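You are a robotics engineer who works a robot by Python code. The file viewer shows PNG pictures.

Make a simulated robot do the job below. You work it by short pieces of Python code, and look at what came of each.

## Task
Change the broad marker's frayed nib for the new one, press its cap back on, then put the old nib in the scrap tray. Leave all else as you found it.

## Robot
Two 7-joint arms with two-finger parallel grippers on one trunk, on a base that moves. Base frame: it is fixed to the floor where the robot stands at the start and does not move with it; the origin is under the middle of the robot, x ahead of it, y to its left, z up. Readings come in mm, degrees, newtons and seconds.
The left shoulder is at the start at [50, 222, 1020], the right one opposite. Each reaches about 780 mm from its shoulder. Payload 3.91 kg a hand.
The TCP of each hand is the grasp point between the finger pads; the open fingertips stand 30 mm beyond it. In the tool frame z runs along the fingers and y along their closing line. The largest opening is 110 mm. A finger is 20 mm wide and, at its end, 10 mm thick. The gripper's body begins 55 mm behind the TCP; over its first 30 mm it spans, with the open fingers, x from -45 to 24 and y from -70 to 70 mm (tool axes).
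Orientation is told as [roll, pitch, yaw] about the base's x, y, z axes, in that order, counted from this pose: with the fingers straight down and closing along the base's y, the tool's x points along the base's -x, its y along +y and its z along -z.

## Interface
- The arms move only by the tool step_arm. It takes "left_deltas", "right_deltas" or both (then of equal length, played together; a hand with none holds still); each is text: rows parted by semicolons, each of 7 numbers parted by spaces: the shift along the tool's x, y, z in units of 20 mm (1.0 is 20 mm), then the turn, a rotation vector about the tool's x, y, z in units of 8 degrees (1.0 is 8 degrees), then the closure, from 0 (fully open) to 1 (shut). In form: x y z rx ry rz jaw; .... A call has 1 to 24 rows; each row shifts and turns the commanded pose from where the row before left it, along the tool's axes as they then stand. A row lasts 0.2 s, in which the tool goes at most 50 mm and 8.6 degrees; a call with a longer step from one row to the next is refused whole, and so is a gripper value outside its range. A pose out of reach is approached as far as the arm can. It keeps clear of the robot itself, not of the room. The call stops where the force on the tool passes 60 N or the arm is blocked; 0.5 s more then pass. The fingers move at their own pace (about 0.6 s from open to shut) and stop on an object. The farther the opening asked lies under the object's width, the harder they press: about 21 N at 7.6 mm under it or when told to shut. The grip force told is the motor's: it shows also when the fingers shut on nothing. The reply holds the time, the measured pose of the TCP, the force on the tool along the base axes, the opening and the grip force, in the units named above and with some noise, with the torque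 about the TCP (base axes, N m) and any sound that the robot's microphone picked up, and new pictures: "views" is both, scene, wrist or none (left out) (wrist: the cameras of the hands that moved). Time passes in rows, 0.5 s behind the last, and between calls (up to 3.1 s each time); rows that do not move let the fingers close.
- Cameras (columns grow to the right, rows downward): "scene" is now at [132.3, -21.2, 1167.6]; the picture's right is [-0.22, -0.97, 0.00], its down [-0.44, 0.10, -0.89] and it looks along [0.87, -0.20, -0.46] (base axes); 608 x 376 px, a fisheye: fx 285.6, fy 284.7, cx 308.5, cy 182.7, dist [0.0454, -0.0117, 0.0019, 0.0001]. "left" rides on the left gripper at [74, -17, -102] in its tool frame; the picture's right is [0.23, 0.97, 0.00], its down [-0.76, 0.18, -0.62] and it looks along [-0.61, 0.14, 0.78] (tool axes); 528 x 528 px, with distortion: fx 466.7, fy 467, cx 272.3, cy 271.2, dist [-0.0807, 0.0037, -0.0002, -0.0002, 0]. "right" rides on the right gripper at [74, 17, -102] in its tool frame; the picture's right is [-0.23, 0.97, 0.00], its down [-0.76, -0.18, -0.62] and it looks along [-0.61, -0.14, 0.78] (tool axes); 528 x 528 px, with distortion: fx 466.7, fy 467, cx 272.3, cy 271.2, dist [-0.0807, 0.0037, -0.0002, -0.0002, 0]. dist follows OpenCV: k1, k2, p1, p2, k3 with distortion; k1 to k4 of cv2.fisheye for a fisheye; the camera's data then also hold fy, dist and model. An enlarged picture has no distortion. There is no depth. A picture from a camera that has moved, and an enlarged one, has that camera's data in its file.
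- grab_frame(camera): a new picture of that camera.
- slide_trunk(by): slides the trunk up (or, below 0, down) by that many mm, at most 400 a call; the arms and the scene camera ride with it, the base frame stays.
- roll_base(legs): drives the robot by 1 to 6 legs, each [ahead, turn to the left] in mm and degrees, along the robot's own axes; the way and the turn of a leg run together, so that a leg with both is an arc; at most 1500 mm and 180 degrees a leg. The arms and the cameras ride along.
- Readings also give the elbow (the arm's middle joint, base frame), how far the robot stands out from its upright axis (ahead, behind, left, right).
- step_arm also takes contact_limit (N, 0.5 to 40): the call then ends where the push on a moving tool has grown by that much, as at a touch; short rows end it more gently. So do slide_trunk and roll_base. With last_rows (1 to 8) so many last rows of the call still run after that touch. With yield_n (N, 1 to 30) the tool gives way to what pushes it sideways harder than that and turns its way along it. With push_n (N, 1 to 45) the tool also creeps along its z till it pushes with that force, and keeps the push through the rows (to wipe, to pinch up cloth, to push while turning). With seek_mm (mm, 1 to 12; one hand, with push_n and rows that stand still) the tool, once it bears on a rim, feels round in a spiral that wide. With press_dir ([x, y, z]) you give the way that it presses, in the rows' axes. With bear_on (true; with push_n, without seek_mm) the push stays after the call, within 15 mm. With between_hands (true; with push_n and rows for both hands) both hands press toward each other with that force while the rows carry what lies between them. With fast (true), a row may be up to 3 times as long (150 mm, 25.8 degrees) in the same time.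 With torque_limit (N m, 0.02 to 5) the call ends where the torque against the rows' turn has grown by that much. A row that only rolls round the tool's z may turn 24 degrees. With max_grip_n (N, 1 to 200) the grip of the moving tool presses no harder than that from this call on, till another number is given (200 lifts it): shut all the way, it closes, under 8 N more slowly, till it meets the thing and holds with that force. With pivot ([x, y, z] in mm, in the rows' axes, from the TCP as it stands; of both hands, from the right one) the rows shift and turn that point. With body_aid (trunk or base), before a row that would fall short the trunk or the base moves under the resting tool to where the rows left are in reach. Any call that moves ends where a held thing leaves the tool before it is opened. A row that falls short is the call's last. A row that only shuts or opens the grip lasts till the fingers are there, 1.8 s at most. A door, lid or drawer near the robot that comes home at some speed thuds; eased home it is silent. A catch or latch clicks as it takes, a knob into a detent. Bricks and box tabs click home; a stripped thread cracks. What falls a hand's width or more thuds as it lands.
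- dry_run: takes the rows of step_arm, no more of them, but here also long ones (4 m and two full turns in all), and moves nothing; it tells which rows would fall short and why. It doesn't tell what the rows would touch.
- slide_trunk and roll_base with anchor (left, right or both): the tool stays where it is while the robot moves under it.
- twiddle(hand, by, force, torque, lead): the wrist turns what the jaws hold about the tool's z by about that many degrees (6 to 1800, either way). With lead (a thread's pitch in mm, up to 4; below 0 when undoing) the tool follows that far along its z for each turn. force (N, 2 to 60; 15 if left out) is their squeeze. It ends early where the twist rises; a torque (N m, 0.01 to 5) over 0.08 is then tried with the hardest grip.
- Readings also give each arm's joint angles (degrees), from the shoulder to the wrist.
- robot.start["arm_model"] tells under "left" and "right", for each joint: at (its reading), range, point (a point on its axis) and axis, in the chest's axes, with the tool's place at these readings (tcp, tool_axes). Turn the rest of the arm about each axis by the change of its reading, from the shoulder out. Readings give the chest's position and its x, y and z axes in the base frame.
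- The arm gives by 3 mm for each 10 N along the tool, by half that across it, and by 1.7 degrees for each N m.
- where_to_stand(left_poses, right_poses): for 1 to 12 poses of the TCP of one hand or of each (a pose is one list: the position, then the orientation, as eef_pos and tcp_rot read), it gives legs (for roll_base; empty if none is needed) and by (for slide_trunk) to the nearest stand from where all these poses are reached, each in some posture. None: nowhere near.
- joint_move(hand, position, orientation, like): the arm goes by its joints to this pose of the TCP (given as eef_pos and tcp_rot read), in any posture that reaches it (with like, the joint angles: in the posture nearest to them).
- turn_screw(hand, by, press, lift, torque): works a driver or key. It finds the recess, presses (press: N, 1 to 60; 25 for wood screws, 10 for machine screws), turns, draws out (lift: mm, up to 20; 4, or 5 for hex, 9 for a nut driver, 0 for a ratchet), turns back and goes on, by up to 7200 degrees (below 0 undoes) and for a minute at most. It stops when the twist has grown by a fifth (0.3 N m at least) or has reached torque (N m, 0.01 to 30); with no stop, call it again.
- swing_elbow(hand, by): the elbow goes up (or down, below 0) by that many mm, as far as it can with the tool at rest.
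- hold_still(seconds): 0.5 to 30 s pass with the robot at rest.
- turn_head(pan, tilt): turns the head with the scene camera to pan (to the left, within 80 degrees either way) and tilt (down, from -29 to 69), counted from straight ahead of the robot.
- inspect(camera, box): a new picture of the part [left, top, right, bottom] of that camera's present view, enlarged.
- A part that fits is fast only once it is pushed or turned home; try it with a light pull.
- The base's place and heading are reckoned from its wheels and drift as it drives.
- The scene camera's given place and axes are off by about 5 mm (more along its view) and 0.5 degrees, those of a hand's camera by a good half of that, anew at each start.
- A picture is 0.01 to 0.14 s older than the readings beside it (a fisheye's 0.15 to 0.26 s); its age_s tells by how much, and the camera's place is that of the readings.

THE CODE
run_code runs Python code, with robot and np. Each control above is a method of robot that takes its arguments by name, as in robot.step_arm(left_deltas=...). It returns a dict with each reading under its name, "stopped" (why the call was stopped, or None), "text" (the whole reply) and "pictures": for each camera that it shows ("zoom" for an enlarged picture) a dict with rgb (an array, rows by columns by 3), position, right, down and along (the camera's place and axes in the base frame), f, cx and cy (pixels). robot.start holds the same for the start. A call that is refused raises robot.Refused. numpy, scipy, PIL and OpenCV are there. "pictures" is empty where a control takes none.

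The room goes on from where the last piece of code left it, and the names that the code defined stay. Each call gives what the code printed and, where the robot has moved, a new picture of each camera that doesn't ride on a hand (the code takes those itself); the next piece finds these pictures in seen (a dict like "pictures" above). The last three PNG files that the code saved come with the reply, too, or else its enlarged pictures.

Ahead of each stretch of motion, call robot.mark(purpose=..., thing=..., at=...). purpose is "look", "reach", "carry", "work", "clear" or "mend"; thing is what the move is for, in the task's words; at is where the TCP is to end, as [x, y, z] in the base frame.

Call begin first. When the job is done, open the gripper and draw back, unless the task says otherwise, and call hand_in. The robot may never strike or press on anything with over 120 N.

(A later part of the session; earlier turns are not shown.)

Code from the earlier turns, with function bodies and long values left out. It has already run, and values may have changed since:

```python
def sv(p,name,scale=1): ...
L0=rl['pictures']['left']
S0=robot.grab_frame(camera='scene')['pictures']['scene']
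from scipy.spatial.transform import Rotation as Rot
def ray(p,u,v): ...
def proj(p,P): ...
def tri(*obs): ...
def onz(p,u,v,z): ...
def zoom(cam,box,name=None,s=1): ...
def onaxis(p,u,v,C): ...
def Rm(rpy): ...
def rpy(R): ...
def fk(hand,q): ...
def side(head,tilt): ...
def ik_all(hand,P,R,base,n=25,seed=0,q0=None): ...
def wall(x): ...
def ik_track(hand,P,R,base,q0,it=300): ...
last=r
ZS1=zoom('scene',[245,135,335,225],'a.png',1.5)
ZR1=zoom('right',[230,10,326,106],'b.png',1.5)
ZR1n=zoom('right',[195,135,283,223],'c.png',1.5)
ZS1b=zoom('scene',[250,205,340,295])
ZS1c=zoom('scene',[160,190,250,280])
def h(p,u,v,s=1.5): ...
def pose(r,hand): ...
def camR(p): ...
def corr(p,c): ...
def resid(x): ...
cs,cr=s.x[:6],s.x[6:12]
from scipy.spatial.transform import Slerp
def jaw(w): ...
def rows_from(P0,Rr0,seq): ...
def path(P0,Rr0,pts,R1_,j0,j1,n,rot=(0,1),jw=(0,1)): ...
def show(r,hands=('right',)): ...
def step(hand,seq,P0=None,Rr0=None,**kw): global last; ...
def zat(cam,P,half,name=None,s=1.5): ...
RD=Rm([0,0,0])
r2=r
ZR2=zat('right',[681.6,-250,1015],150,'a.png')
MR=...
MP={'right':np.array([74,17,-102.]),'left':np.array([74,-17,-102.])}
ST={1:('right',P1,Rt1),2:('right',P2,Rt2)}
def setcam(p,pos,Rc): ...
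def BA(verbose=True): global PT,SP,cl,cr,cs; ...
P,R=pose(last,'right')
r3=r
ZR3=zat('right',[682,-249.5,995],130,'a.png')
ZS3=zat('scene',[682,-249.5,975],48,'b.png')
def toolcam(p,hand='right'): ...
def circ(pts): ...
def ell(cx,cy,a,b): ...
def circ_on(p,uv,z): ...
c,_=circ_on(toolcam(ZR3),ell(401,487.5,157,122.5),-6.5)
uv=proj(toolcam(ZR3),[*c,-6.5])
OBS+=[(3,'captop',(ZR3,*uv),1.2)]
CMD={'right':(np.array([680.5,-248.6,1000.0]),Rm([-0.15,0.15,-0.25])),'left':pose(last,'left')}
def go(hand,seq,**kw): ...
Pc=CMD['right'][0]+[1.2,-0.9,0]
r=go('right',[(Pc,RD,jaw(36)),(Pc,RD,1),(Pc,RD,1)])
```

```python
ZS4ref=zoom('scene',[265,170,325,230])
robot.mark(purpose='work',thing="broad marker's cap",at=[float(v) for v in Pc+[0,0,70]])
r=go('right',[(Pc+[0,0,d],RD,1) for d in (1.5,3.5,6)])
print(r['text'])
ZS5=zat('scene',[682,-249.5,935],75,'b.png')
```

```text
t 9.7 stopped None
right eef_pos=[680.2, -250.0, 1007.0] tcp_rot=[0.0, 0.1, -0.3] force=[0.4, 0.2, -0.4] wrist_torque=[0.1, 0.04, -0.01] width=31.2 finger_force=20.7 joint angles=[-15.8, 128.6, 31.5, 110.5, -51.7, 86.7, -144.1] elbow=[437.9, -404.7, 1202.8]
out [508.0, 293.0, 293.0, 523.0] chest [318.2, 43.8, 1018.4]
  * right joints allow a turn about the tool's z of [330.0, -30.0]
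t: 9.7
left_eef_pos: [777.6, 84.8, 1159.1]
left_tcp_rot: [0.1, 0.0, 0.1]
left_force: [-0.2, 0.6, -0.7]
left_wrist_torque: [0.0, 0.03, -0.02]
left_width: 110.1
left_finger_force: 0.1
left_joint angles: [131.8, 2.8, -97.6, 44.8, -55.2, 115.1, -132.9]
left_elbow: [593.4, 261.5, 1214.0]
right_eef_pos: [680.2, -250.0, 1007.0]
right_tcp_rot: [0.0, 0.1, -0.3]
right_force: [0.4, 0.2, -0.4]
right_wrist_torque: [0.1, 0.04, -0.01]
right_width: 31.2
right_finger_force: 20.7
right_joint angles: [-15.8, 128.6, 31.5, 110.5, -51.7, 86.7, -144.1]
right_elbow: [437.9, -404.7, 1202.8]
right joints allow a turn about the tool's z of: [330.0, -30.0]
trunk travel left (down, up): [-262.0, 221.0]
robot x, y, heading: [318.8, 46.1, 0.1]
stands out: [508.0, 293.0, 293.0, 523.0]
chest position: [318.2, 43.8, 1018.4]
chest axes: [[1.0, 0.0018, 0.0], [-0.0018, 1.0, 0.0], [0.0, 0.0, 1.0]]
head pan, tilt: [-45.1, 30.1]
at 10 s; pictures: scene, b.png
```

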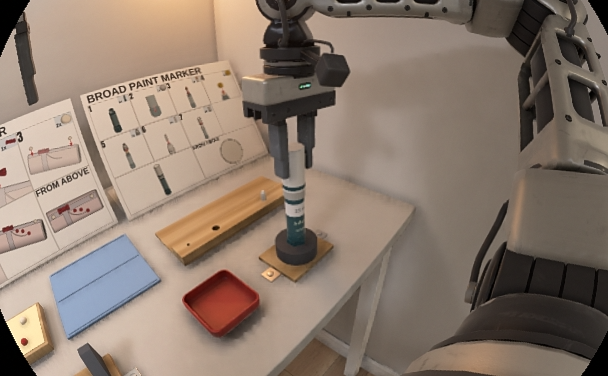

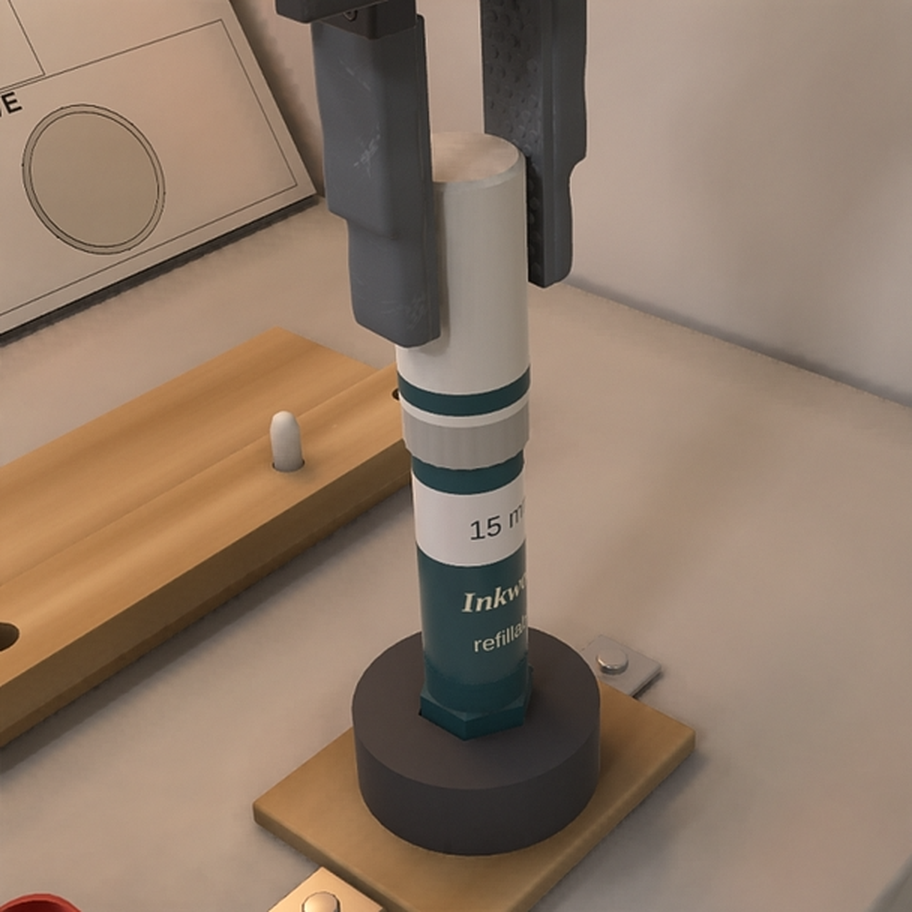

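```python
r5=r
ZSg=zoom('scene',[230,0,370,140],'a.png',1.5)
print('cradle tops',tri((S0,407/2,390/2),(L0,411/1.5,406/1.5)),tri((S0,299/2,407/2),(L0,571/1.5,422/1.5)))
base=(318.2,43.8,-0.1,1018.4)
MK=np.array([682.0,-249.4])
qL=np.array(last['left_joint angles'])
for hd,tl in ((-70,12),(-60,12),(-80,12)):
    RL=side(hd,tl); G=np.r_[MK,903]-12*RL[:,2]
    for P in (G,G-85*RL[:,2]+[0,0,15]):
        o=[]
        for q0 in ([90,-5,-95,95,15,-34,-100],[105,-10,-105,95,15,-30,-80],[120,-15,-120,95,0,-30,-45],[70,0,-85,95,15,-34,-120]):
            q,e,er=ik_track('left',P,RL,base,q0); print(hd,P.round(0),q.round(0),e.round(0),round(er,1))
```

```text
cradle tops (array([687.64,  91.15, 872.42]), [5.73, 5.73]) (array([675.26, 210.23, 872.42]), [2.88, 2.88])
-70 [ 678. -238.  905.] [ 82.  -5. -97.  97.   5. -33. -99.] [660. 220. 973.] 0.2
-70 [ 678. -238.  905.] [  92.   -7. -105.   97.   -2.  -33.  -80.] [ 662.  210. 1023.] 0.1
-70 [ 678. -238.  905.] [ 110.  -14. -120.   97.  -14.  -36.  -45.] [ 639.  175. 1105.] 0.1
-70 [ 678. -238.  905.] [  70.   -5.  -87.   97.   13.  -35. -121.] [645. 222. 916.] 0.0
-70 [ 650. -160.  938.] [ 86.   9. -95. 118.   8. -40. -99.] [665. 291. 997.] 0.0
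-70 [ 650. -160.  938.] [  98.    7. -105.  118.    0.  -39.  -79.] [ 664.  281. 1057.] 0.1
-70 [ 650. -160.  938.] [ 118.   -1. -119.  118.  -13.  -42.  -46.] [ 635.  241. 1149.] 0.1
-70 [ 650. -160.  938.] [  72.    9.  -84.  118.   16.  -43. -120.] [652. 291. 930.] 0.2
-60 [ 676. -239.  905.] [ 80.  -9. -97.  99.   2. -49. -96.] [655. 201. 966.] 0.0
-60 [ 676. -239.  905.] [  94.  -12. -107.   99.    2.  -48.  -77.] [ 656.  187. 1033.] 0.0
-60 [ 676. -239.  905.] [ 116.  -21. -121.   99.   -0.  -48.  -45.] [ 618.  143. 1127.] 0.1
-60 [ 676. -239.  905.] [  65.   -9.  -85.   99.    3.  -49. -117.] [632. 202. 895.] 0.1
-60 [ 635. -167.  938.] [ 85.   2. -95. 121.   6. -60. -95.] [665. 254. 990.] 0.0
-60 [ 635. -167.  938.] [ 101.   -1. -105.  121.    5.  -58.  -76.] [ 662.  240. 1068.] 0.3
-60 [ 635. -167.  938.] [ 124.  -11. -118.  121.    2.  -57.  -45.] [ 613.  194. 1173.] 0.2
-60 [ 635. -167.  938.] [  67.    2.  -84.  121.    6.  -62. -116.] [644. 254. 904.] 0.1
-80 [ 680. -238.  905.] [  84.   -3.  -98.   93.    9.  -17. -103.] [663. 231. 986.] 0.2
-80 [ 680. -238.  905.] [  90.   -4. -104.   93.   -4.  -17.  -83.] [ 664.  225. 1013.] 0.0
-80 [ 680. -238.  905.] [ 101.   -8. -114.   93.  -28.  -21.  -46.] [ 657.  207. 1067.] 0.0
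-80 [ 680. -238.  905.] [  77.   -2.  -92.   93.   24.  -19. -125.] [658. 234. 952.] 0.1
-80 [ 666. -156.  938.] [  90.   13.  -98.  112.   13.  -20. -103.] [ 663.  312. 1013.] 0.2
-80 [ 666. -156.  938.] [  96.   12. -104.  112.   -2.  -20.  -83.] [ 663.  306. 1046.] 0.0
-80 [ 666. -156.  938.] [ 109.    7. -115.  112.  -27.  -23.  -46.] [ 653.  285. 1107.] 0.0
-80 [ 666. -156.  938.] [  81.   13.  -90.  112.   27.  -23. -125.] [659. 314. 972.] 0.0
at 10 s; pictures: a.png
```

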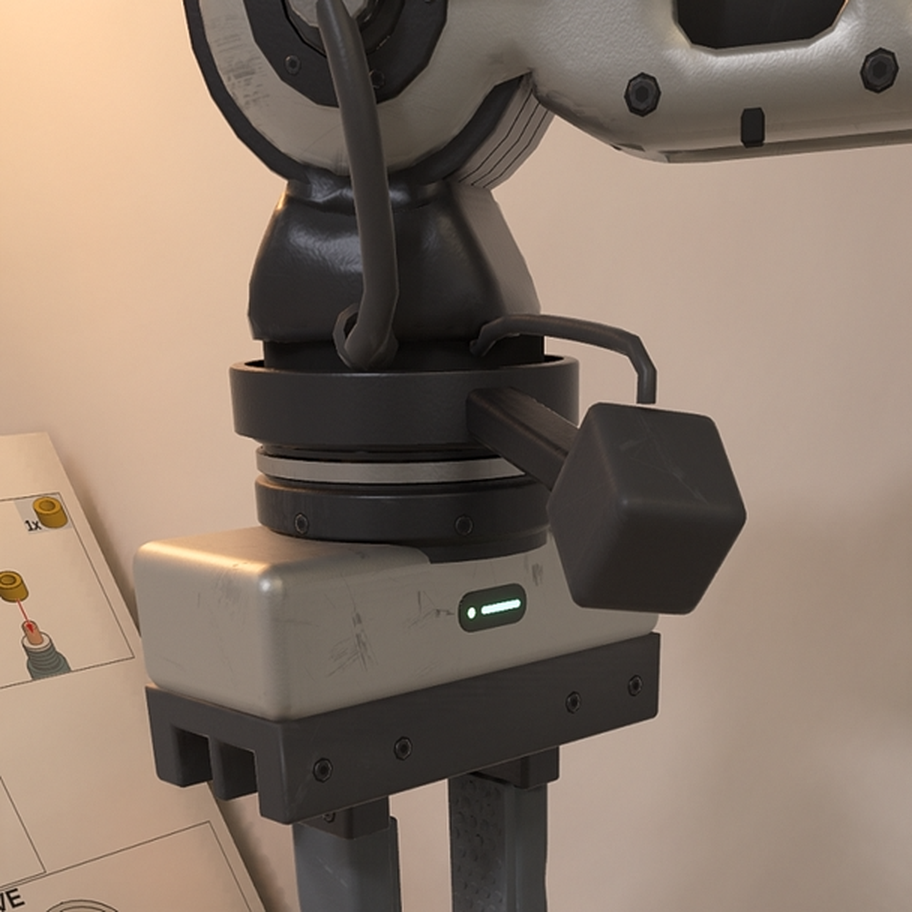

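```python
RL=side(-70,12); GL=np.r_[MK,903]-12*RL[:,2]; PreL=GL-80*RL[:,2]+[0,0,12]
qT,e,er=ik_track('left',PreL,RL,base,[103,5,-109,118,-3,-39,-71]); print(PreL,qT,e,er)
o=np.array([318.2,43.8,1018.4])
for a in np.linspace(0,1,11):
    p,Rr,pts=fk('left',qL+(qT-qL)*a); p=p+o
    print(round(a,1),'tcp',p.round(0),'tips',(p+Rr@[0,65,30]).round(0),(p+Rr@[0,-65,30]).round(0),'cam',(p+Rr@[83,-15,-114]).round(0),'elb',(pts[3]+o).round(0))
```

```text
[ 651.22 -164.84  934.13] [ 102.56    4.35 -108.69  117.04   -3.5   -39.37  -70.96] [ 661.06  269.13 1076.94] 0.04667012727101711
0.0 tcp [ 778.   84. 1158.] tips [ 779.  149. 1128.] [ 778.   19. 1128.] cam [ 695.   69. 1272.] elb [ 592.  261. 1215.]
0.1 tcp [ 787.   27. 1119.] tips [ 788.   86. 1078.] [ 788.  -42. 1100.] cam [ 701.   31. 1231.] elb [ 602.  262. 1203.]
0.2 tcp [ 782.  -29. 1084.] tips [ 780.   22. 1033.] [ 784. -100. 1079.] cam [ 697.   -6. 1196.] elb [ 612.  262. 1191.]
0.3 tcp [ 766.  -79. 1056.] tips [758. -40. 996.] [ 773. -150. 1064.] cam [ 688.  -40. 1167.] elb [ 620.  263. 1178.]
0.4 tcp [ 744. -122. 1034.] tips [726. -95. 970.] [ 758. -190. 1053.] cam [ 675.  -68. 1145.] elb [ 628.  264. 1164.]
0.5 tcp [ 720. -155. 1018.] tips [ 690. -142.  954.] [ 745. -217. 1045.] cam [ 662.  -89. 1129.] elb [ 636.  265. 1151.]
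0.6 tcp [ 699. -178. 1005.] tips [ 657. -179.  947.] [ 736. -231. 1035.] cam [ 652. -102. 1115.] elb [ 642.  266. 1136.]
0.7 tcp [ 682. -191.  993.] tips [ 630. -204.  945.] [ 732. -233. 1020.] cam [ 645. -106. 1101.] elb [ 648.  267. 1122.]
0.8 tcp [ 669. -192.  978.] tips [ 612. -219.  944.] [ 731. -223.  997.] cam [ 642. -103. 1084.] elb [ 653.  268. 1107.]
0.9 tcp [ 660. -183.  958.] tips [ 603. -222.  939.] [ 729. -202.  966.] cam [ 638.  -91. 1063.] elb [ 657.  269. 1092.]
1.0 tcp [ 652. -164.  934.] tips [ 601. -214.  928.] [ 723. -169.  928.] cam [ 633.  -71. 1039.] elb [ 661.  270. 1077.]
at 10 s; pictures: none, as the robot has not moved
```

```python
from scipy.spatial import cKDTree
def boxpts(lo,hi,d=7): return np.array(np.meshgrid(*[np.linspace(a,b,max(2,int((b-a)/d)+1)) for a,b in zip(lo,hi)])).reshape(3,-1).T
def handpts(hand,w):
    s=1 if hand=='right' else -1
    return np.r_[boxpts([-10,w/2,-55],[10,w/2+15,30]),boxpts([-10,-w/2-15,-55],[10,-w/2,30]),boxpts([-45,-70,-105],[24,70,-55]),boxpts([60,15*s-22,-138],[107,15*s+22,-90]),boxpts([-42,-42,-235],[42,42,-105],12)]
def world(hand,w,P,R): return handpts(hand,w)@R.T+P
env=np.r_[world('right',31,*pose(last,'right')),boxpts([666,-265,830],[698,-233,1015]),boxpts([600,70,825],[710,230,885]),boxpts([625,-150,825],[720,-55,848]),boxpts([648,-283,825],[716,-215,857])]
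T=cKDTree(env)
for back,up in ((130,15),(150,15),(170,15)):
    PreL=GL-back*RL[:,2]+[0,0,up]
    qT,e,er=ik_track('left',PreL,RL,base,[108,12,-109,130,-3,-45,-71]); print(PreL,qT.round(0),e.round(0),round(er,1))
    ds=[]
    for a in np.linspace(0,1,21):
        p,Rr,pts=fk('left',qL+(qT-qL)*a); ds.append(T.query(world('left',110,p+o,Rr))[0].min())
    print(np.round(ds))
```

```text
[ 634.49 -118.88  947.52] [ 106.   12. -110.  128.   -4.  -41.  -70.] [ 654.  311. 1094.] 0.0
[200. 173. 146. 120.  94.  71.  49.  30.  17.   8.   2.   2.   4.   4.  14.  25.  31.  42.  55.  72.  58.]
[ 627.8  -100.5   951.68] [ 107.   16. -110.  132.   -4.  -42.  -70.] [ 649.  328. 1098.] 0.0
[200. 173. 147. 122.  97.  74.  52.  33.  17.   8.   1.   4.   2.   8.  17.  28.  42.  56.  71.  72.  58.]
[621.11 -82.11 955.84] [ 108.   19. -110.  136.   -4.  -42.  -70.] [ 643.  347. 1102.] 0.1
[200. 174. 149. 124. 100.  77.  56.  37.  21.   7.   3.   3.   5.  10.  19.  30.  44.  63.  81.  72.  54.]
at 10 s; pictures: none, as the robot has not moved
```

```python
PL0,RL0=pose(last,'left'); CMD['left']=(PL0,RL0)
PreL=GL-70*RL[:,2]+[0,0,6]
seqL=path(PL0,RL0,[[715,10,1085],[655,-90,985],PreL],RL,0,jaw(60),23)
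# even out the turn
sl=Slerp([0,1],Rot.from_matrix([RL0,RL])); w=np.r_[0.4,0.8,np.ones(16),0.8,0.5,0.2,0,0]; w=np.cumsum(w)/w.sum()
seqL=[(p,sl(min(a,1)).as_matrix(),j) for (p,_,j),a in zip(seqL,w)]
print(np.degrees(Rot.from_matrix(RL0.T@RL).magnitude()))
q=qL
for p,Rr,j in seqL:
    q,e,er=ik_track('left',p,Rr,base,q); print(p.round(0),q.round(0),e.round(0),round(er,1),round(T.query(world('left',110*(1-j),p,Rr))[0].min()))
print(robot.dry_run(left_deltas=rows_from(PL0,RL0,seqL+[(GL,RL,0.5)]))['text'])
```

```text
127.04347911803532
[ 776.   83. 1157.] [ 132.    3. -100.   46.  -52.  114. -130.] [ 591.  264. 1217.] 0.1 197
[ 771.   78. 1153.] [ 132.    5.  -99.   48.  -49.  112. -125.] [ 593.  272. 1214.] 0.1 191
[ 765.   72. 1146.] [ 131.    7.  -98.   51.  -45.  109. -117.] [ 596.  285. 1210.] 0.0 184
[ 758.   64. 1138.] [ 130.   10.  -97.   56.  -42.  105. -110.] [ 598.  299. 1206.] 0.0 175
[ 750.   54. 1129.] [ 129.   13.  -96.   62.  -39.  100. -103.] [ 600.  314. 1200.] 0.0 166
[ 740.   43. 1118.] [128.  16. -96.  68. -37.  93. -96.] [ 601.  329. 1195.] 0.0 156
[ 731.   31. 1106.] [127.  19. -96.  74. -35.  86. -89.] [ 601.  343. 1188.] 0.0 145
[ 721.   18. 1093.] [125.  21. -96.  81. -34.  78. -83.] [ 602.  356. 1181.] 0.0 135
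[ 711.    4. 1079.] [124.  24. -97.  87. -34.  69. -77.] [ 602.  366. 1175.] 0.0 124
[ 699.  -10. 1064.] [123.  25. -98.  94. -34.  60. -71.] [ 602.  375. 1169.] 0.0 113
[ 687.  -24. 1049.] [123.  27. -99. 100. -34.  50. -65.] [ 602.  381. 1165.] 0.1 102
[ 676.  -39. 1033.] [ 123.   27. -102.  106.  -36.   39.  -59.] [ 602.  383. 1163.] 0.1 94
[ 666.  -54. 1018.] [ 123.   26. -105.  111.  -37.   28.  -53.] [ 602.  379. 1165.] 0.1 89
[ 659.  -69. 1003.] [ 125.   24. -110.  116.  -38.   16.  -47.] [ 603.  368. 1172.] 0.1 87
[655. -85. 989.] [ 127.   20. -115.  118.  -38.    3.  -42.] [ 603.  349. 1182.] 0.0 88
[ 655. -100.  977.] [ 128.   15. -119.  120.  -35.   -9.  -39.] [ 605.  324. 1191.] 0.0 89
[ 655. -115.  965.] [ 128.    9. -122.  120.  -30.  -20.  -37.] [ 608.  297. 1194.] 0.0 77
[ 655. -130.  955.] [ 127.    4. -124.  120.  -25.  -30.  -37.] [ 613.  272. 1190.] 0.0 68
[ 655. -143.  946.] [ 125.    0. -124.  120.  -21.  -37.  -37.] [ 618.  250. 1181.] 0.2 61
[ 655. -155.  938.] [ 123.   -3. -124.  118.  -18.  -41.  -36.] [ 622.  234. 1172.] 0.0 49
[ 655. -164.  932.] [ 122.   -5. -123.  117.  -17.  -43.  -36.] [ 625.  222. 1165.] 0.0 41
[ 655. -171.  928.] [ 121.   -7. -123.  115.  -17.  -43.  -37.] [ 625.  215. 1161.] 0.1 37
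[ 655. -174.  926.] [ 121.   -7. -123.  115.  -17.  -43.  -37.] [ 626.  212. 1159.] 0.0 35
every row is in reach
at 10 s; pictures: scene
```

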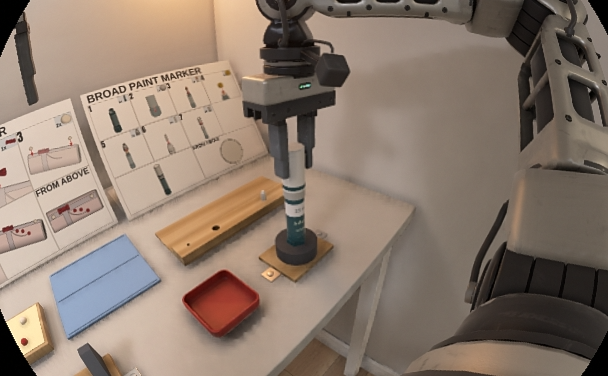

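```python
for b,t in (((117,497),(58,352)),((148,445),(103,312)),((174,402),(141,284))):
    B=onz(S0,b[0]/2,b[1]/2,832); print(B,onaxis(S0,t[0]/2,t[1]/2,B[:2]))
```

```text
[587.83 425.38 832.  ] (array([ 590.82,  422.28, 1003.91]), -4.3009604896092855)
[691.03 434.58 832.  ] (array([ 693.94,  430.96, 1005.29]), -4.65086904712869)
[799.06 447.37 832.  ] (array([ 802.58,  442.28, 1001.99]), -6.190117317825026)
at 10 s; pictures: none, as the robot has not moved
```

```python
q=np.array([-11.9,145.9,39.3,72.3,-37.8,115.2,-158.7])
for z in np.linspace(1211,1053,10): q,e,er=ik_track('right',[682,-250,z],RD,base,q)
print(q.round(1),r2['right_joint angles'])
for z in np.linspace(1053,1000,5): q,e,er=ik_track('right',[681,-249,z],RD,base,q)
print(q.round(1),r3['right_joint angles'])
rol=np.concatenate([boxpts([x-30,y-30,900],[x+30,y+30,1008]) for x,y in ((590,424),(692,433),(800,445))]); TR=cKDTree(rol)
sh=np.array([368.6,266,1018.4])
def worst(p,Rr):
    wv=p-190*Rr[:,2]; d=np.linalg.norm(wv-sh); n=(wv-sh)/d; a=(298**2-288.6**2+d*d)/(2*d); rad=np.sqrt(max(298**2-a*a,0))
    u=np.cross([0,0,1],n);u/=np.linalg.norm(u);v=np.cross(n,u); t=np.linspace(0,2*np.pi,72)
    E=sh+a*n+rad*(np.outer(np.cos(t),u)+np.outer(np.sin(t),v)); return round(d),round(TR.query(E)[0].min()-70)
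seqL=path(PL0,RL0,[[755,-25,1085],[700,-115,1000],[668,-148,945],PreL],RL,0,jaw(60),23)
w=np.r_[0.25,0.5,0.75,np.ones(16),0.8,0.5,0.2,0]; w=np.cumsum(w)/w.sum()
seqL=[(p,sl(min(a,1)).as_matrix(),j) for (p,_,j),a in zip(seqL,w)]
q=qL
for p,Rr,j in seqL:
    q,e,er=ik_track('left',p,Rr,base,q); print(p.round(0),q.round(0),e.round(0),round(er,1),round(T.query(world('left',110*(1-j),p,Rr))[0].min()),worst(p,Rr))
print(robot.dry_run(left_deltas=rows_from(PL0,RL0,seqL+[(GL,RL,0.5)]))['text'])
```

```text
[ -12.9  132.6   32.8  103.8  -46.4   92.1 -147.9] [-13.9, 131.4, 34.3, 103.9, -47.6, 92.7, -147.1]
[ -15.3  129.7   29.7  111.2  -51.2   84.7 -145. ] [-16.2, 128.5, 31.2, 111.3, -52.3, 85.8, -143.6]
[ 777.   82. 1157.] [ 133.    3. -100.   45.  -52.  114. -132.] [ 590.  260. 1218.] 0.3 197 (557, 142)
[ 777.   75. 1153.] [ 132.    3. -100.   44.  -50.  113. -129.] [ 593.  259. 1215.] 0.3 190 (557, 141)
[ 776.   65. 1148.] [ 131.    3.  -99.   45.  -48.  112. -124.] [ 596.  261. 1211.] 0.1 181 (557, 137)
[ 774.   54. 1141.] [ 129.    4.  -98.   46.  -45.  109. -117.] [ 601.  265. 1205.] 0.3 170 (554, 130)
[ 772.   40. 1132.] [ 128.    5.  -98.   49.  -42.  105. -111.] [ 605.  272. 1200.] 0.0 158 (550, 120)
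[ 769.   26. 1122.] [ 126.    7.  -97.   53.  -40.  100. -104.] [ 610.  280. 1194.] 0.0 146 (543, 109)
[ 765.   10. 1111.] [125.   8. -97.  57. -38.  94. -98.] [ 614.  289. 1187.] 0.0 134 (534, 96)
[ 761.   -6. 1100.] [124.  10. -96.  62. -36.  87. -91.] [ 617.  298. 1180.] 0.0 121 (522, 82)
[ 756.  -22. 1087.] [122.  12. -96.  67. -35.  79. -86.] [ 620.  306. 1173.] 0.0 110 (510, 69)
[ 750.  -39. 1074.] [121.  13. -97.  73. -34.  71. -80.] [ 623.  314. 1166.] 0.0 97 (495, 55)
[ 741.  -56. 1060.] [119.  15. -98.  79. -34.  62. -74.] [ 625.  321. 1160.] 0.0 85 (478, 43)
[ 732.  -72. 1046.] [118.  16. -99.  85. -34.  52. -69.] [ 627.  326. 1155.] 0.0 71 (459, 31)
[ 721.  -87. 1031.] [ 118.   16. -101.   91.  -35.   42.  -63.] [ 628.  329. 1151.] 0.0 62 (440, 21)
[ 711. -101. 1017.] [ 118.   16. -103.   96.  -36.   31.  -57.] [ 629.  329. 1150.] 0.0 59 (421, 13)
[ 701. -114. 1002.] [ 119.   15. -107.  101.  -37.   20.  -51.] [ 628.  325. 1153.] 0.0 63 (403, 8)
[ 692. -124.  986.] [ 120.   13. -112.  106.  -36.    8.  -45.] [ 626.  315. 1160.] 0.0 68 (386, 5)
[ 683. -132.  970.] [ 122.   10. -117.  110.  -34.   -5.  -42.] [ 624.  299. 1169.] 0.0 61 (370, 5)
[ 675. -139.  956.] [ 123.    6. -121.  113.  -29.  -17.  -40.] [ 623.  280. 1174.] 0.0 57 (357, 9)
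[ 668. -148.  945.] [ 123.    2. -123.  115.  -24.  -28.  -39.] [ 624.  260. 1172.] 0.0 52 (348, 18)
[ 663. -157.  937.] [ 122.   -1. -123.  116.  -20.  -36.  -39.] [ 627.  243. 1165.] 0.2 45 (345, 29)
[ 659. -165.  932.] [ 120.   -4. -123.  116.  -17.  -40.  -39.] [ 629.  229. 1159.] 0.0 39 (346, 38)
[ 656. -171.  928.] [ 120.   -6. -122.  115.  -16.  -43.  -39.] [ 630.  220. 1155.] 0.2 36 (349, 45)
[ 655. -174.  926.] [ 119.   -6. -122.  115.  -16.  -43.  -39.] [ 630.  216. 1153.] 0.0 35 (350, 48)
every row is in reach
at 10 s; pictures: scene
```

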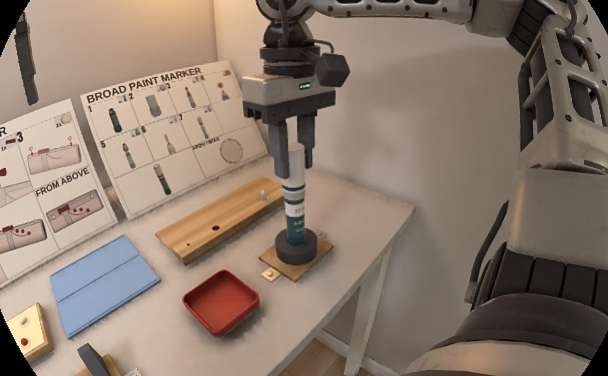

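```python
def go2(sL,sR,**kw):
    global last
    r=robot.step_arm(left_deltas=rows_from(*CMD['left'],sL),right_deltas=rows_from(*CMD['right'],sR),**kw); last=r; show(r,('left','right'))
    for hd,s in (('left',sL),('right',sR)): CMD[hd]=(np.array(s[-1][0],float),s[-1][1]) if r['stopped'] is None else pose(r,hd)
    return r
robot.mark(purpose='reach',thing="broad marker's barrel",at=[float(v) for v in GL])
sR=[(Pc+[0,0,max(6-1.3*(i+1),-0.3)],RD,1) for i in range(23)]
r6=go2(seqL,sR)
L6=robot.grab_frame(camera='left')['pictures']['left']; ZL6=zoom('left',[70,0,470,400],'a.png',1.5); ZS6=zat('scene',[670,-220,915],75,'b.png')
```

```text
t 14.5 stopped None
left eef_pos=[654.7, -174.4, 926.0] tcp_rot=[-0.1, 78.0, 110.2] force=[-0.6, 0.7, 0.8] wrist_torque=[0.0, 0.03, -0.05] width=60.9 finger_force=0.0 joint angles=[120.2, -6.9, -122.9, 114.4, -16.1, -43.1, -37.8] elbow=[626.4, 213.8, 1158.8]
right eef_pos=[681.0, -250.0, 1000.5] tcp_rot=[-0.1, 0.2, -0.3] force=[-0.3, -0.8, 1.5] wrist_torque=[0.02, 0.04, -0.02] width=31.2 finger_force=21.3 joint angles=[-16.2, 128.4, 31.2, 111.1, -52.3, 85.9, -143.8] elbow=[437.8, -405.3, 1198.4]
out [411.0, 293.0, 293.0, 524.0] chest [318.2, 43.9, 1018.0]
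  * left joints allow a turn about the tool's z of [40.0, -270.0]
  * right joints allow a turn about the tool's z of [330.0, -30.0]
at 15 s; pictures: scene, a.png, b.png
```

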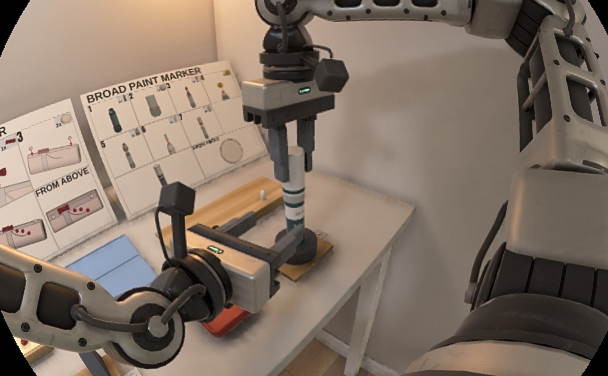

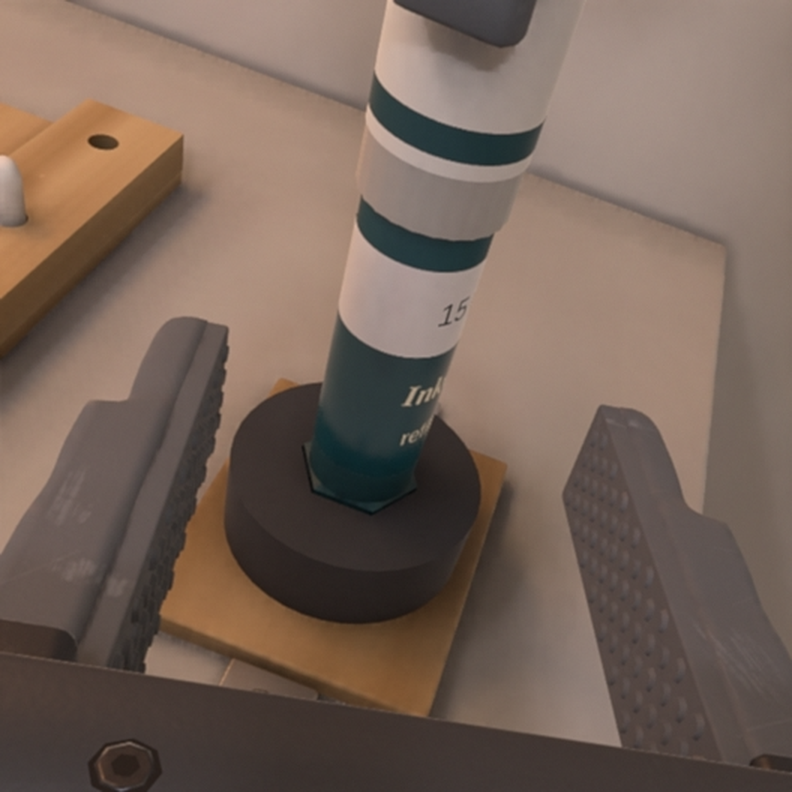

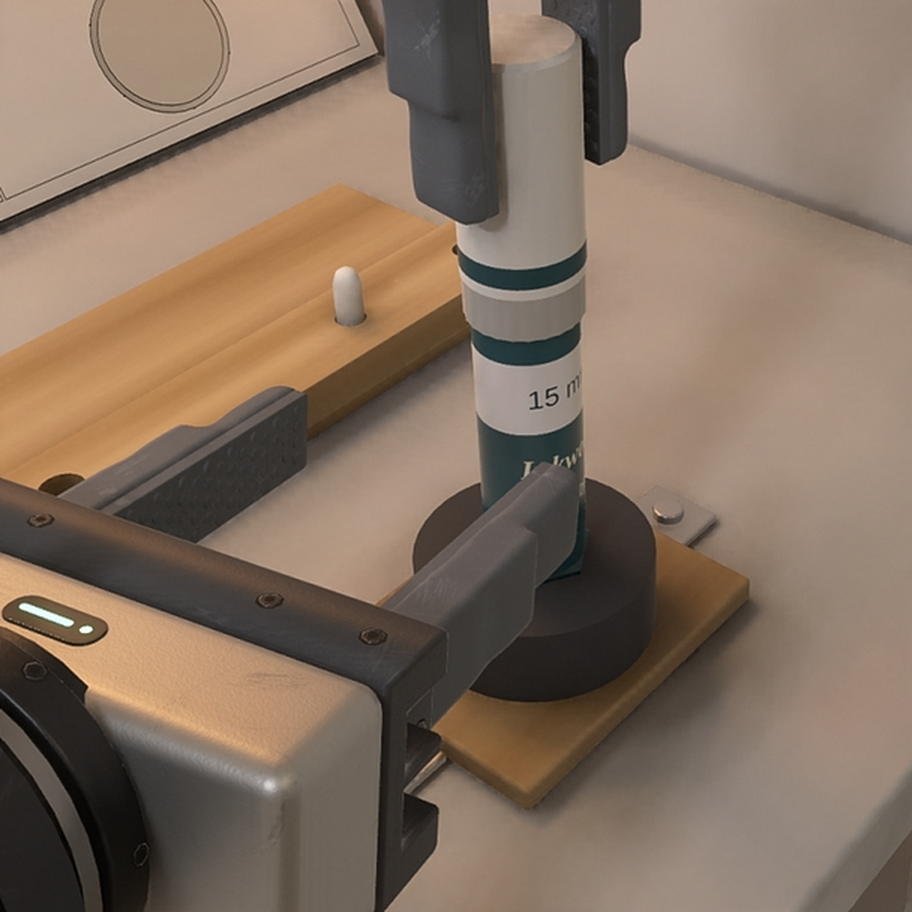

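```python
ST[6]=('left',*pose(r6,'left'))
OBS+=[(6,(6,(10,-30.45,30)),h(ZL6,229,326),1.5),(6,(6,(10,30.45,30)),h(ZL6,600,404),1.5),(6,(6,(-10,30.45,30)),h(ZL6,562,497),1.5),
('S',(6,(10,-30.45,30)),h(ZS6,307,392),1.5),('S',(6,(-10,-30.45,30)),h(ZS6,306,467),1.5),
(6,'hex',h(ZL6,373,515),1.2),(6,'h4',h(ZL6,103,142),1),(1,'h4',h(ZR1n,191.5,466),1.2),(6,'platenr',h(ZL6,507,463),1.5),('S','platenr',h(ZS1b,836,386),2),
(6,'stripfr',h(ZL6,89,99),1.2),(1,'stripfr',h(ZR1n,80,649),1.5)]
BA()
PLt,RLt=SP[6]
print('marker in L tool',RLt.T@(np.r_[PT['captop'][:2],903]-PLt))
# silhouette of barrel
cL=corr(setcam(ZL6,PLt+RLt@MP['left'],RLt@MR['left']),cl)
for uv in ((339,310),(459,340),(312,452),(417,475),(358,205),(493,240)): print(onaxis(*h(cL,*uv),PT['captop'][:2]))
```

```text
cost 35.73114345553719 {'S': array([ 3.09,  4.17,  7.72, -0.1 , -0.74,  0.34]), 'right': array([ 1.6 ,  0.18, -3.23,  0.09,  0.16, -0.12]), 'left': array([-0.67, -2.46,  2.88,  0.1 , -0.24,  0.02])}
{1: array([ 0.07, -0.13, -1.71,  0.02, -0.03, -0.05]), 2: array([-0.91, -0.3 ,  0.24, -0.05,  0.11, -0.01]), 3: array([ 0.65, -0.8 ,  0.53, -0.  , -0.01, -0.01]), 6: array([ 0.38,  1.44,  1.38, -0.01, -0.01,  0.04])}
{'captop': array([ 682.23, -249.92, 1006.7 ]), 'h1': array([ 807.35, -116.93,  842.14]), 'h2': array([ 813.85, -175.92,  842.15]), 'h4': array([ 833.45, -352.8 ,  842.08]), 'hex': array([ 672.94, -236.82,  853.66]), 'nibhole': array([ 826.8 , -293.92,  842.15]), 'platefl': array([ 716.31, -197.35,  828.67]), 'platenr': array([ 650.03, -304.22,  827.95]), 'rackc': array([784.93, -94.69, 842.12]), 'rackc2': array([824.04, -90.35, 842.11]), 'rackfr': array([ 935.79, -367.5 ,  825.21]), 'stripfr': array([ 855.89, -375.07,  841.79])}
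[0.49 0.52 0.36 0.31 0.33 0.22 0.23 0.12 0.53 0.42 0.29 0.15 1.9  0.63 0.84 1.43 0.94 1.97 0.34 0.6  0.6  0.8  0.25 1.78 2.06 1.88 1.98 0.8  1.14
 0.35 0.1  0.08 0.11 2.   1.25 1.33 1.24 0.2  0.36 0.58 0.79 0.46 1.19 0.46 0.42 0.67 0.19 0.07 0.02 0.01 0.7  0.28]
marker in L tool [-6.9   1.31 84.87]
(array([ 695.88, -245.28,  900.92]), 14.416421047845343)
(array([ 669.41, -251.98,  902.04]), -12.98141663696784)
(array([ 695.39, -245.5 ,  855.68]), 13.886960462694976)
(array([ 668.37, -252.05,  858.01]), -14.018409855138486)
(array([ 696.32, -245.09,  926.48]), 14.902542357241389)
(array([ 669.45, -251.97,  927.44]), -12.936218116213642)
at 15 s; pictures: none, as the robot has not moved
```

```python
P,R=CMD['left']; GL=P+R@np.array([-6.0,0.7,72.0])
seq=path(P,R,[GL],R,jaw(60),jaw(40),5)+[(GL,R,jaw(36)),(GL,R,1),(GL,R,1)]
r7=go('left',seq); show(r7)
ZL7=zoom('left',[70,0,470,400],'a.png',1.5); ZS7=zat('scene',[680,-245,935],75,'b.png')
```

```text
t 16.8 stopped None
left eef_pos=[679.3, -240.6, 904.9] tcp_rot=[0.0, 78.0, 110.4] force=[1.9, 1.5, -0.2] wrist_torque=[0.03, 0.02, 0.05] width=26.6 finger_force=21.0 joint angles=[108.0, -14.2, -118.6, 96.1, -12.9, -35.4, -47.8] elbow=[640.8, 176.5, 1098.9]
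out [411.0, 293.0, 293.0, 524.0] chest [318.3, 43.9, 1018.3]
  * left_mean force [1.54, 0.38, 0.2]
  * right_mean force [-0.59, -0.19, 1.05]
  * left joints allow a turn about the tool's z of [30.0, -230.0]
t 16.8 stopped None
right eef_pos=[680.8, -250.0, 1000.5] tcp_rot=[-0.1, 0.3, -0.3] force=[-0.7, -0.1, 1.7] wrist_torque=[0.04, 0.05, -0.04] width=31.2 finger_force=20.8 joint angles=[-16.2, 128.4, 31.2, 111.2, -52.2, 85.9, -143.8] elbow=[437.8, -405.3, 1198.4]
out [411.0, 293.0, 293.0, 524.0] chest [318.3, 43.9, 1018.3]
  * left_mean force [1.54, 0.38, 0.2]
  * right_mean force [-0.59, -0.19, 1.05]
  * left joints allow a turn about the tool's z of [30.0, -230.0]
at 17 s; pictures: scene, a.png, b.png
```

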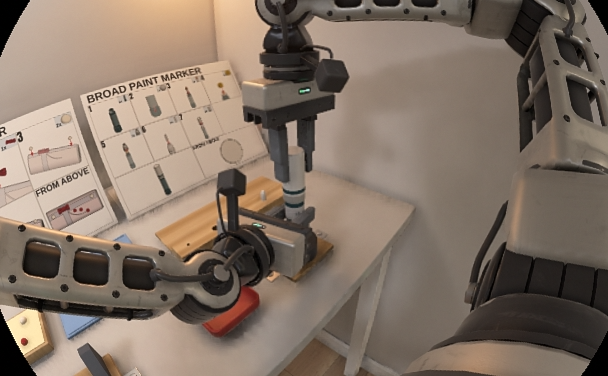

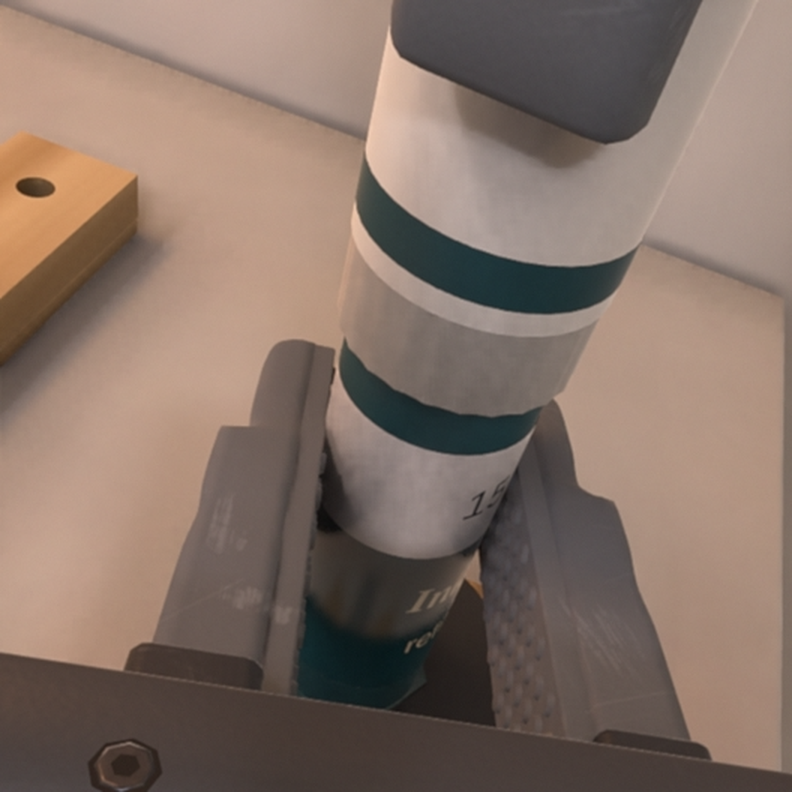

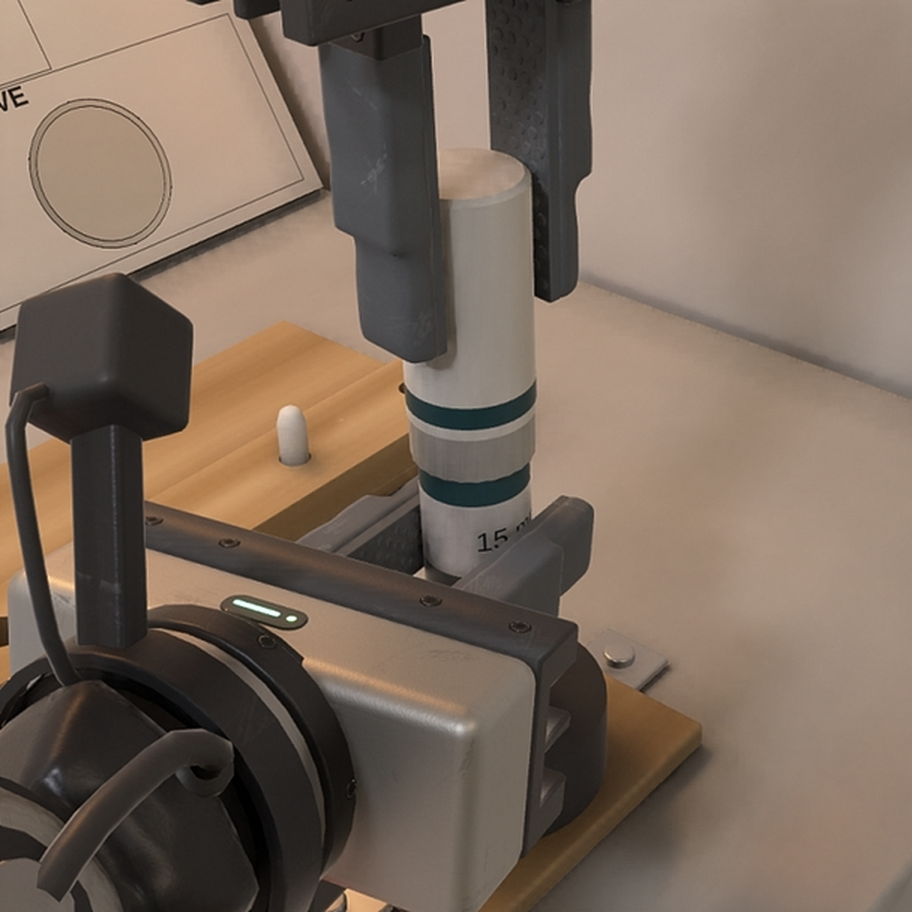

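```python
ZS7ref=zoom('scene',[265,170,325,230]); ZR7=zoom('right',[140,90,400,350])
robot.mark(purpose='work',thing="broad marker's cap",at=[float(v) for v in Pc+[0,0,20]])
r8=go('right',[(Pc+[0.6,0.2,d],RD,1) for d in (2,4.5,7,10,13,16,20)]); show(r8,('left',)); print([l for l in r8['text'].split('\n') if 'sound' in l or 'hear' in l])
ZL8=zoom('left',[70,0,470,400],'a.png',1.5); ZS8=zat('scene',[680,-245,965],60,'b.png')
```

```text
t 18.6 stopped None
right eef_pos=[683.1, -251.4, 1021.1] tcp_rot=[-0.1, 0.2, -0.3] force=[-0.4, 0.1, 0.4] wrist_torque=[0.04, 0.04, 0.0] width=31.2 finger_force=20.5 joint angles=[-15.4, 129.6, 32.5, 108.3, -50.4, 88.6, -145.0] elbow=[437.7, -398.6, 1204.4]
out [412.0, 293.0, 293.0, 520.0] chest [318.3, 43.9, 1018.3]
  * right joints allow a turn about the tool's z of [330.0, -30.0]
  * heard pop
t 18.6 stopped None
left eef_pos=[679.1, -240.7, 905.0] tcp_rot=[-0.9, 77.9, 109.6] force=[2.6, 0.7, 1.0] wrist_torque=[0.0, -0.06, 0.04] width=26.6 finger_force=21.0 joint angles=[108.2, -14.3, -118.6, 96.1, -12.8, -35.4, -47.8] elbow=[639.2, 174.6, 1101.4]
out [412.0, 293.0, 293.0, 520.0] chest [318.3, 43.9, 1018.3]
  * right joints allow a turn about the tool's z of [330.0, -30.0]
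  * heard pop
['heard: pop']
at 19 s; pictures: scene, a.png, b.png
```

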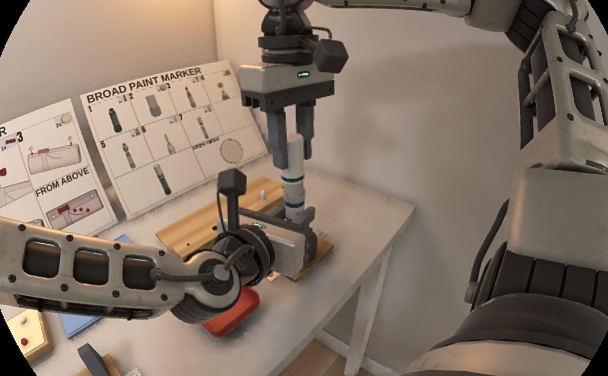

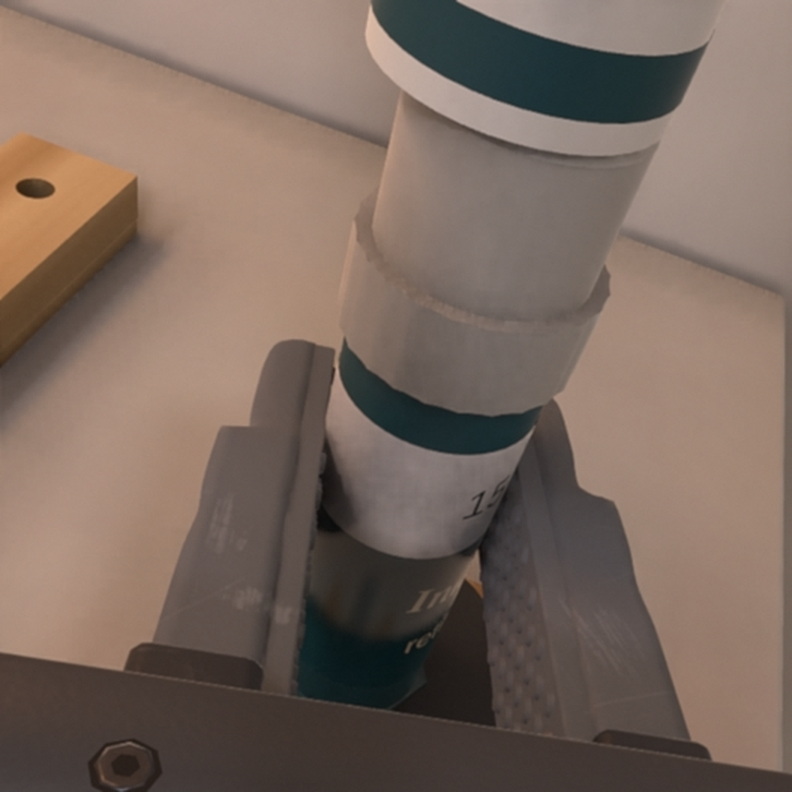

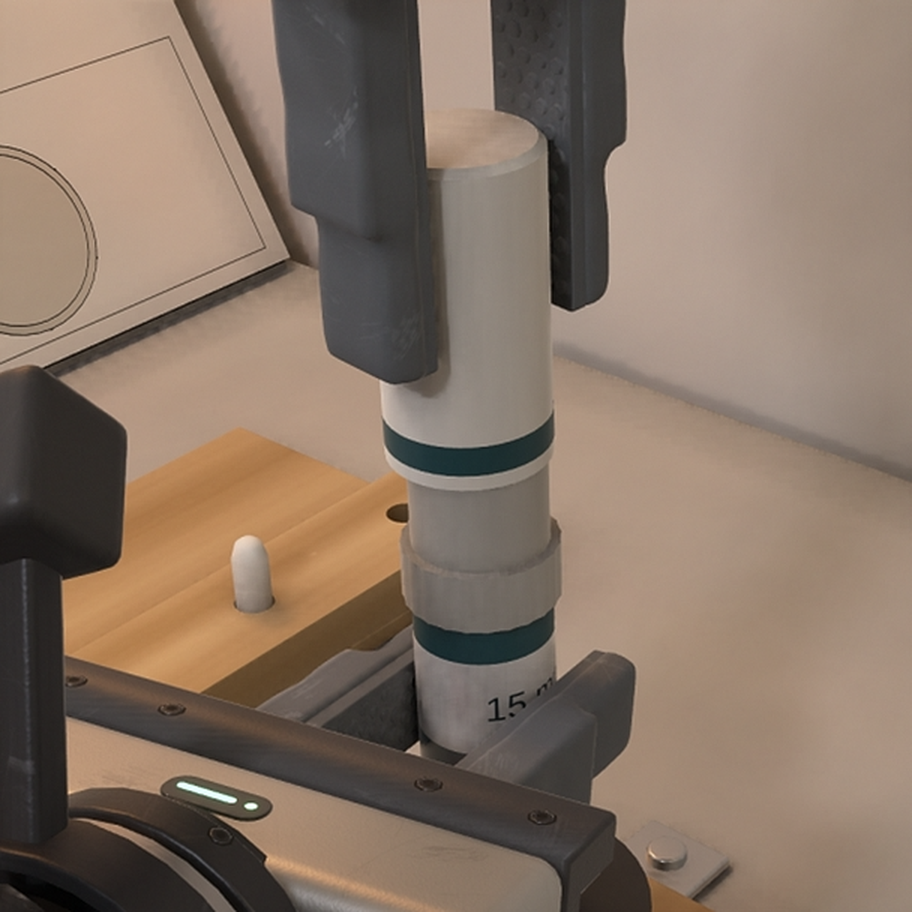

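```python
MK=PT['captop'][:2].copy()
def front_z(p,u,v,C,rad):
    o_,d=ray(p,u,v); a=d[:2]@d[:2]; b=2*d[:2]@(o_[:2]-C); c=(o_[:2]-C)@(o_[:2]-C)-rad**2
    t=(-b-np.sqrt(b*b-4*a*c))/(2*a); return o_+t*d
print(front_z(*h(corr(ZS1,cs),510,625),MK,15.8),front_z(*h(corr(ZS1,cs),510,697),MK,15.8))
print('board',onz(*h(corr(ZS1c,cs),0,428),825.2),onz(*h(corr(ZS1c,cs),170,600),825.2), onaxis(*h(corr(ZS1c,cs),283,706),PT['rackc'][:2]))
CS=np.array([866.,-185.])
P,R=CMD['right']
seq=path(P,R,[P+[0,0,25],P+[0,0,52],[715,-238,1088],[800,-208,1040],[858,-188,950],[*CS,915],[*CS,888]],RD,1,1,15)
envL=np.r_[world('left',27,*pose(last,'left')),boxpts([666,-266,830],[698,-234,968]),boxpts([674,-258,968],[690,-242,1004])]; TL=cKDTree(envL)
def sim(seq,hand='right'):
    q=np.array(last[hand+'_joint angles'])
    for p,Rr,j in seq:
        q,e,er=ik_track(hand,p,Rr,base,q); print(np.round(p),q.round(0),e.round(0),round(er,1),'wall',round(e[1]-75-wall(e[0])),'env',round(TL.query(world(hand,max(110*(1-j),10),p,Rr))[0].min()))
    print(robot.dry_run(**{hand+'_deltas':rows_from(*CMD[hand],seq)})['text'])
sim(seq+[(np.r_[CS,876],RD,1)])
```

```text
[ 669.92 -240.    945.34] [ 670.19 -239.68  933.47]
board [904.59 -84.5  825.2 ] [829.05 -90.87 825.2 ] (array([784.91, -94.83, 827.67]), -0.14428983508115034)
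[ 682. -249. 1027.] [ -15.  130.   33.  107.  -50.   89. -146.] [ 436. -399. 1207.] 0.1 wall 59 env 2
[ 682. -249. 1042.] [ -14.  131.   34.  105.  -48.   91. -146.] [ 434. -396. 1211.] 0.0 wall 62 env 8
[ 682. -249. 1065.] [ -14.  133.   35.  102.  -46.   95. -148.] [ 433. -390. 1218.] 0.1 wall 68 env 31
[ 693. -246. 1082.] [ -15.  135.   37.   97.  -45.   96. -149.] [ 441. -379. 1227.] 0.1 wall 78 env 48
[ 723. -235. 1087.] [ -21.  140.   38.   90.  -44.   96. -152.] [ 465. -359. 1235.] 0.0 wall 96 env 58
[ 751. -225. 1077.] [ -26.  144.   39.   85.  -43.   94. -153.] [ 490. -344. 1235.] 0.0 wall 109 env 66
[ 780. -215. 1057.] [ -33.  146.   42.   81.  -45.   92. -153.] [ 518. -334. 1224.] 0.3 wall 116 env 84
[ 805. -206. 1036.] [ -41.  146.   50.   77.  -51.   92. -151.] [ 546. -333. 1201.] 0.1 wall 114 env 95
[ 826. -199. 1011.] [ -50.  146.   58.   73.  -57.   93. -149.] [ 570. -331. 1175.] 0.1 wall 113 env 77
[ 844. -193.  983.] [ -59.  146.   66.   71.  -64.   94. -148.] [ 591. -330. 1146.] 0.2 wall 112 env 64
[ 856. -189.  956.] [ -65.  146.   71.   70.  -69.   93. -147.] [ 603. -330. 1121.] 1.2 wall 112 env 61
[ 864. -186.  931.] [ -65.  146.   67.   71.  -68.   88. -147.] [ 604. -330. 1120.] 6.2 wall 111 env 66
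[ 866. -185.  910.] [ -65.  146.   63.   73.  -67.   83. -147.] [ 604. -331. 1119.] 8.4 wall 111 env 68
[ 866. -185.  895.] [ -65.  146.   60.   74.  -66.   80. -147.] [ 604. -331. 1118.] 9.4 wall 110 env 55
[ 866. -185.  888.] [ -65.  146.   59.   75.  -66.   79. -147.] [ 604. -331. 1117.] 10.0 wall 110 env 49
[ 866. -185.  876.] [ -65.  146.   57.   76.  -65.   76. -147.] [ 604. -331. 1117.] 11.3 wall 110 env 41
right hand would fall short: row 13 (row 13: joint 1, 2 at its end (1 is at the shoulder); short by 21.0 mm and 0.0 degrees; another posture of the arm reaches the last pose; with body_aid the robot looks for a place from which the rows are in reach)
at 19 s; pictures: scene
```

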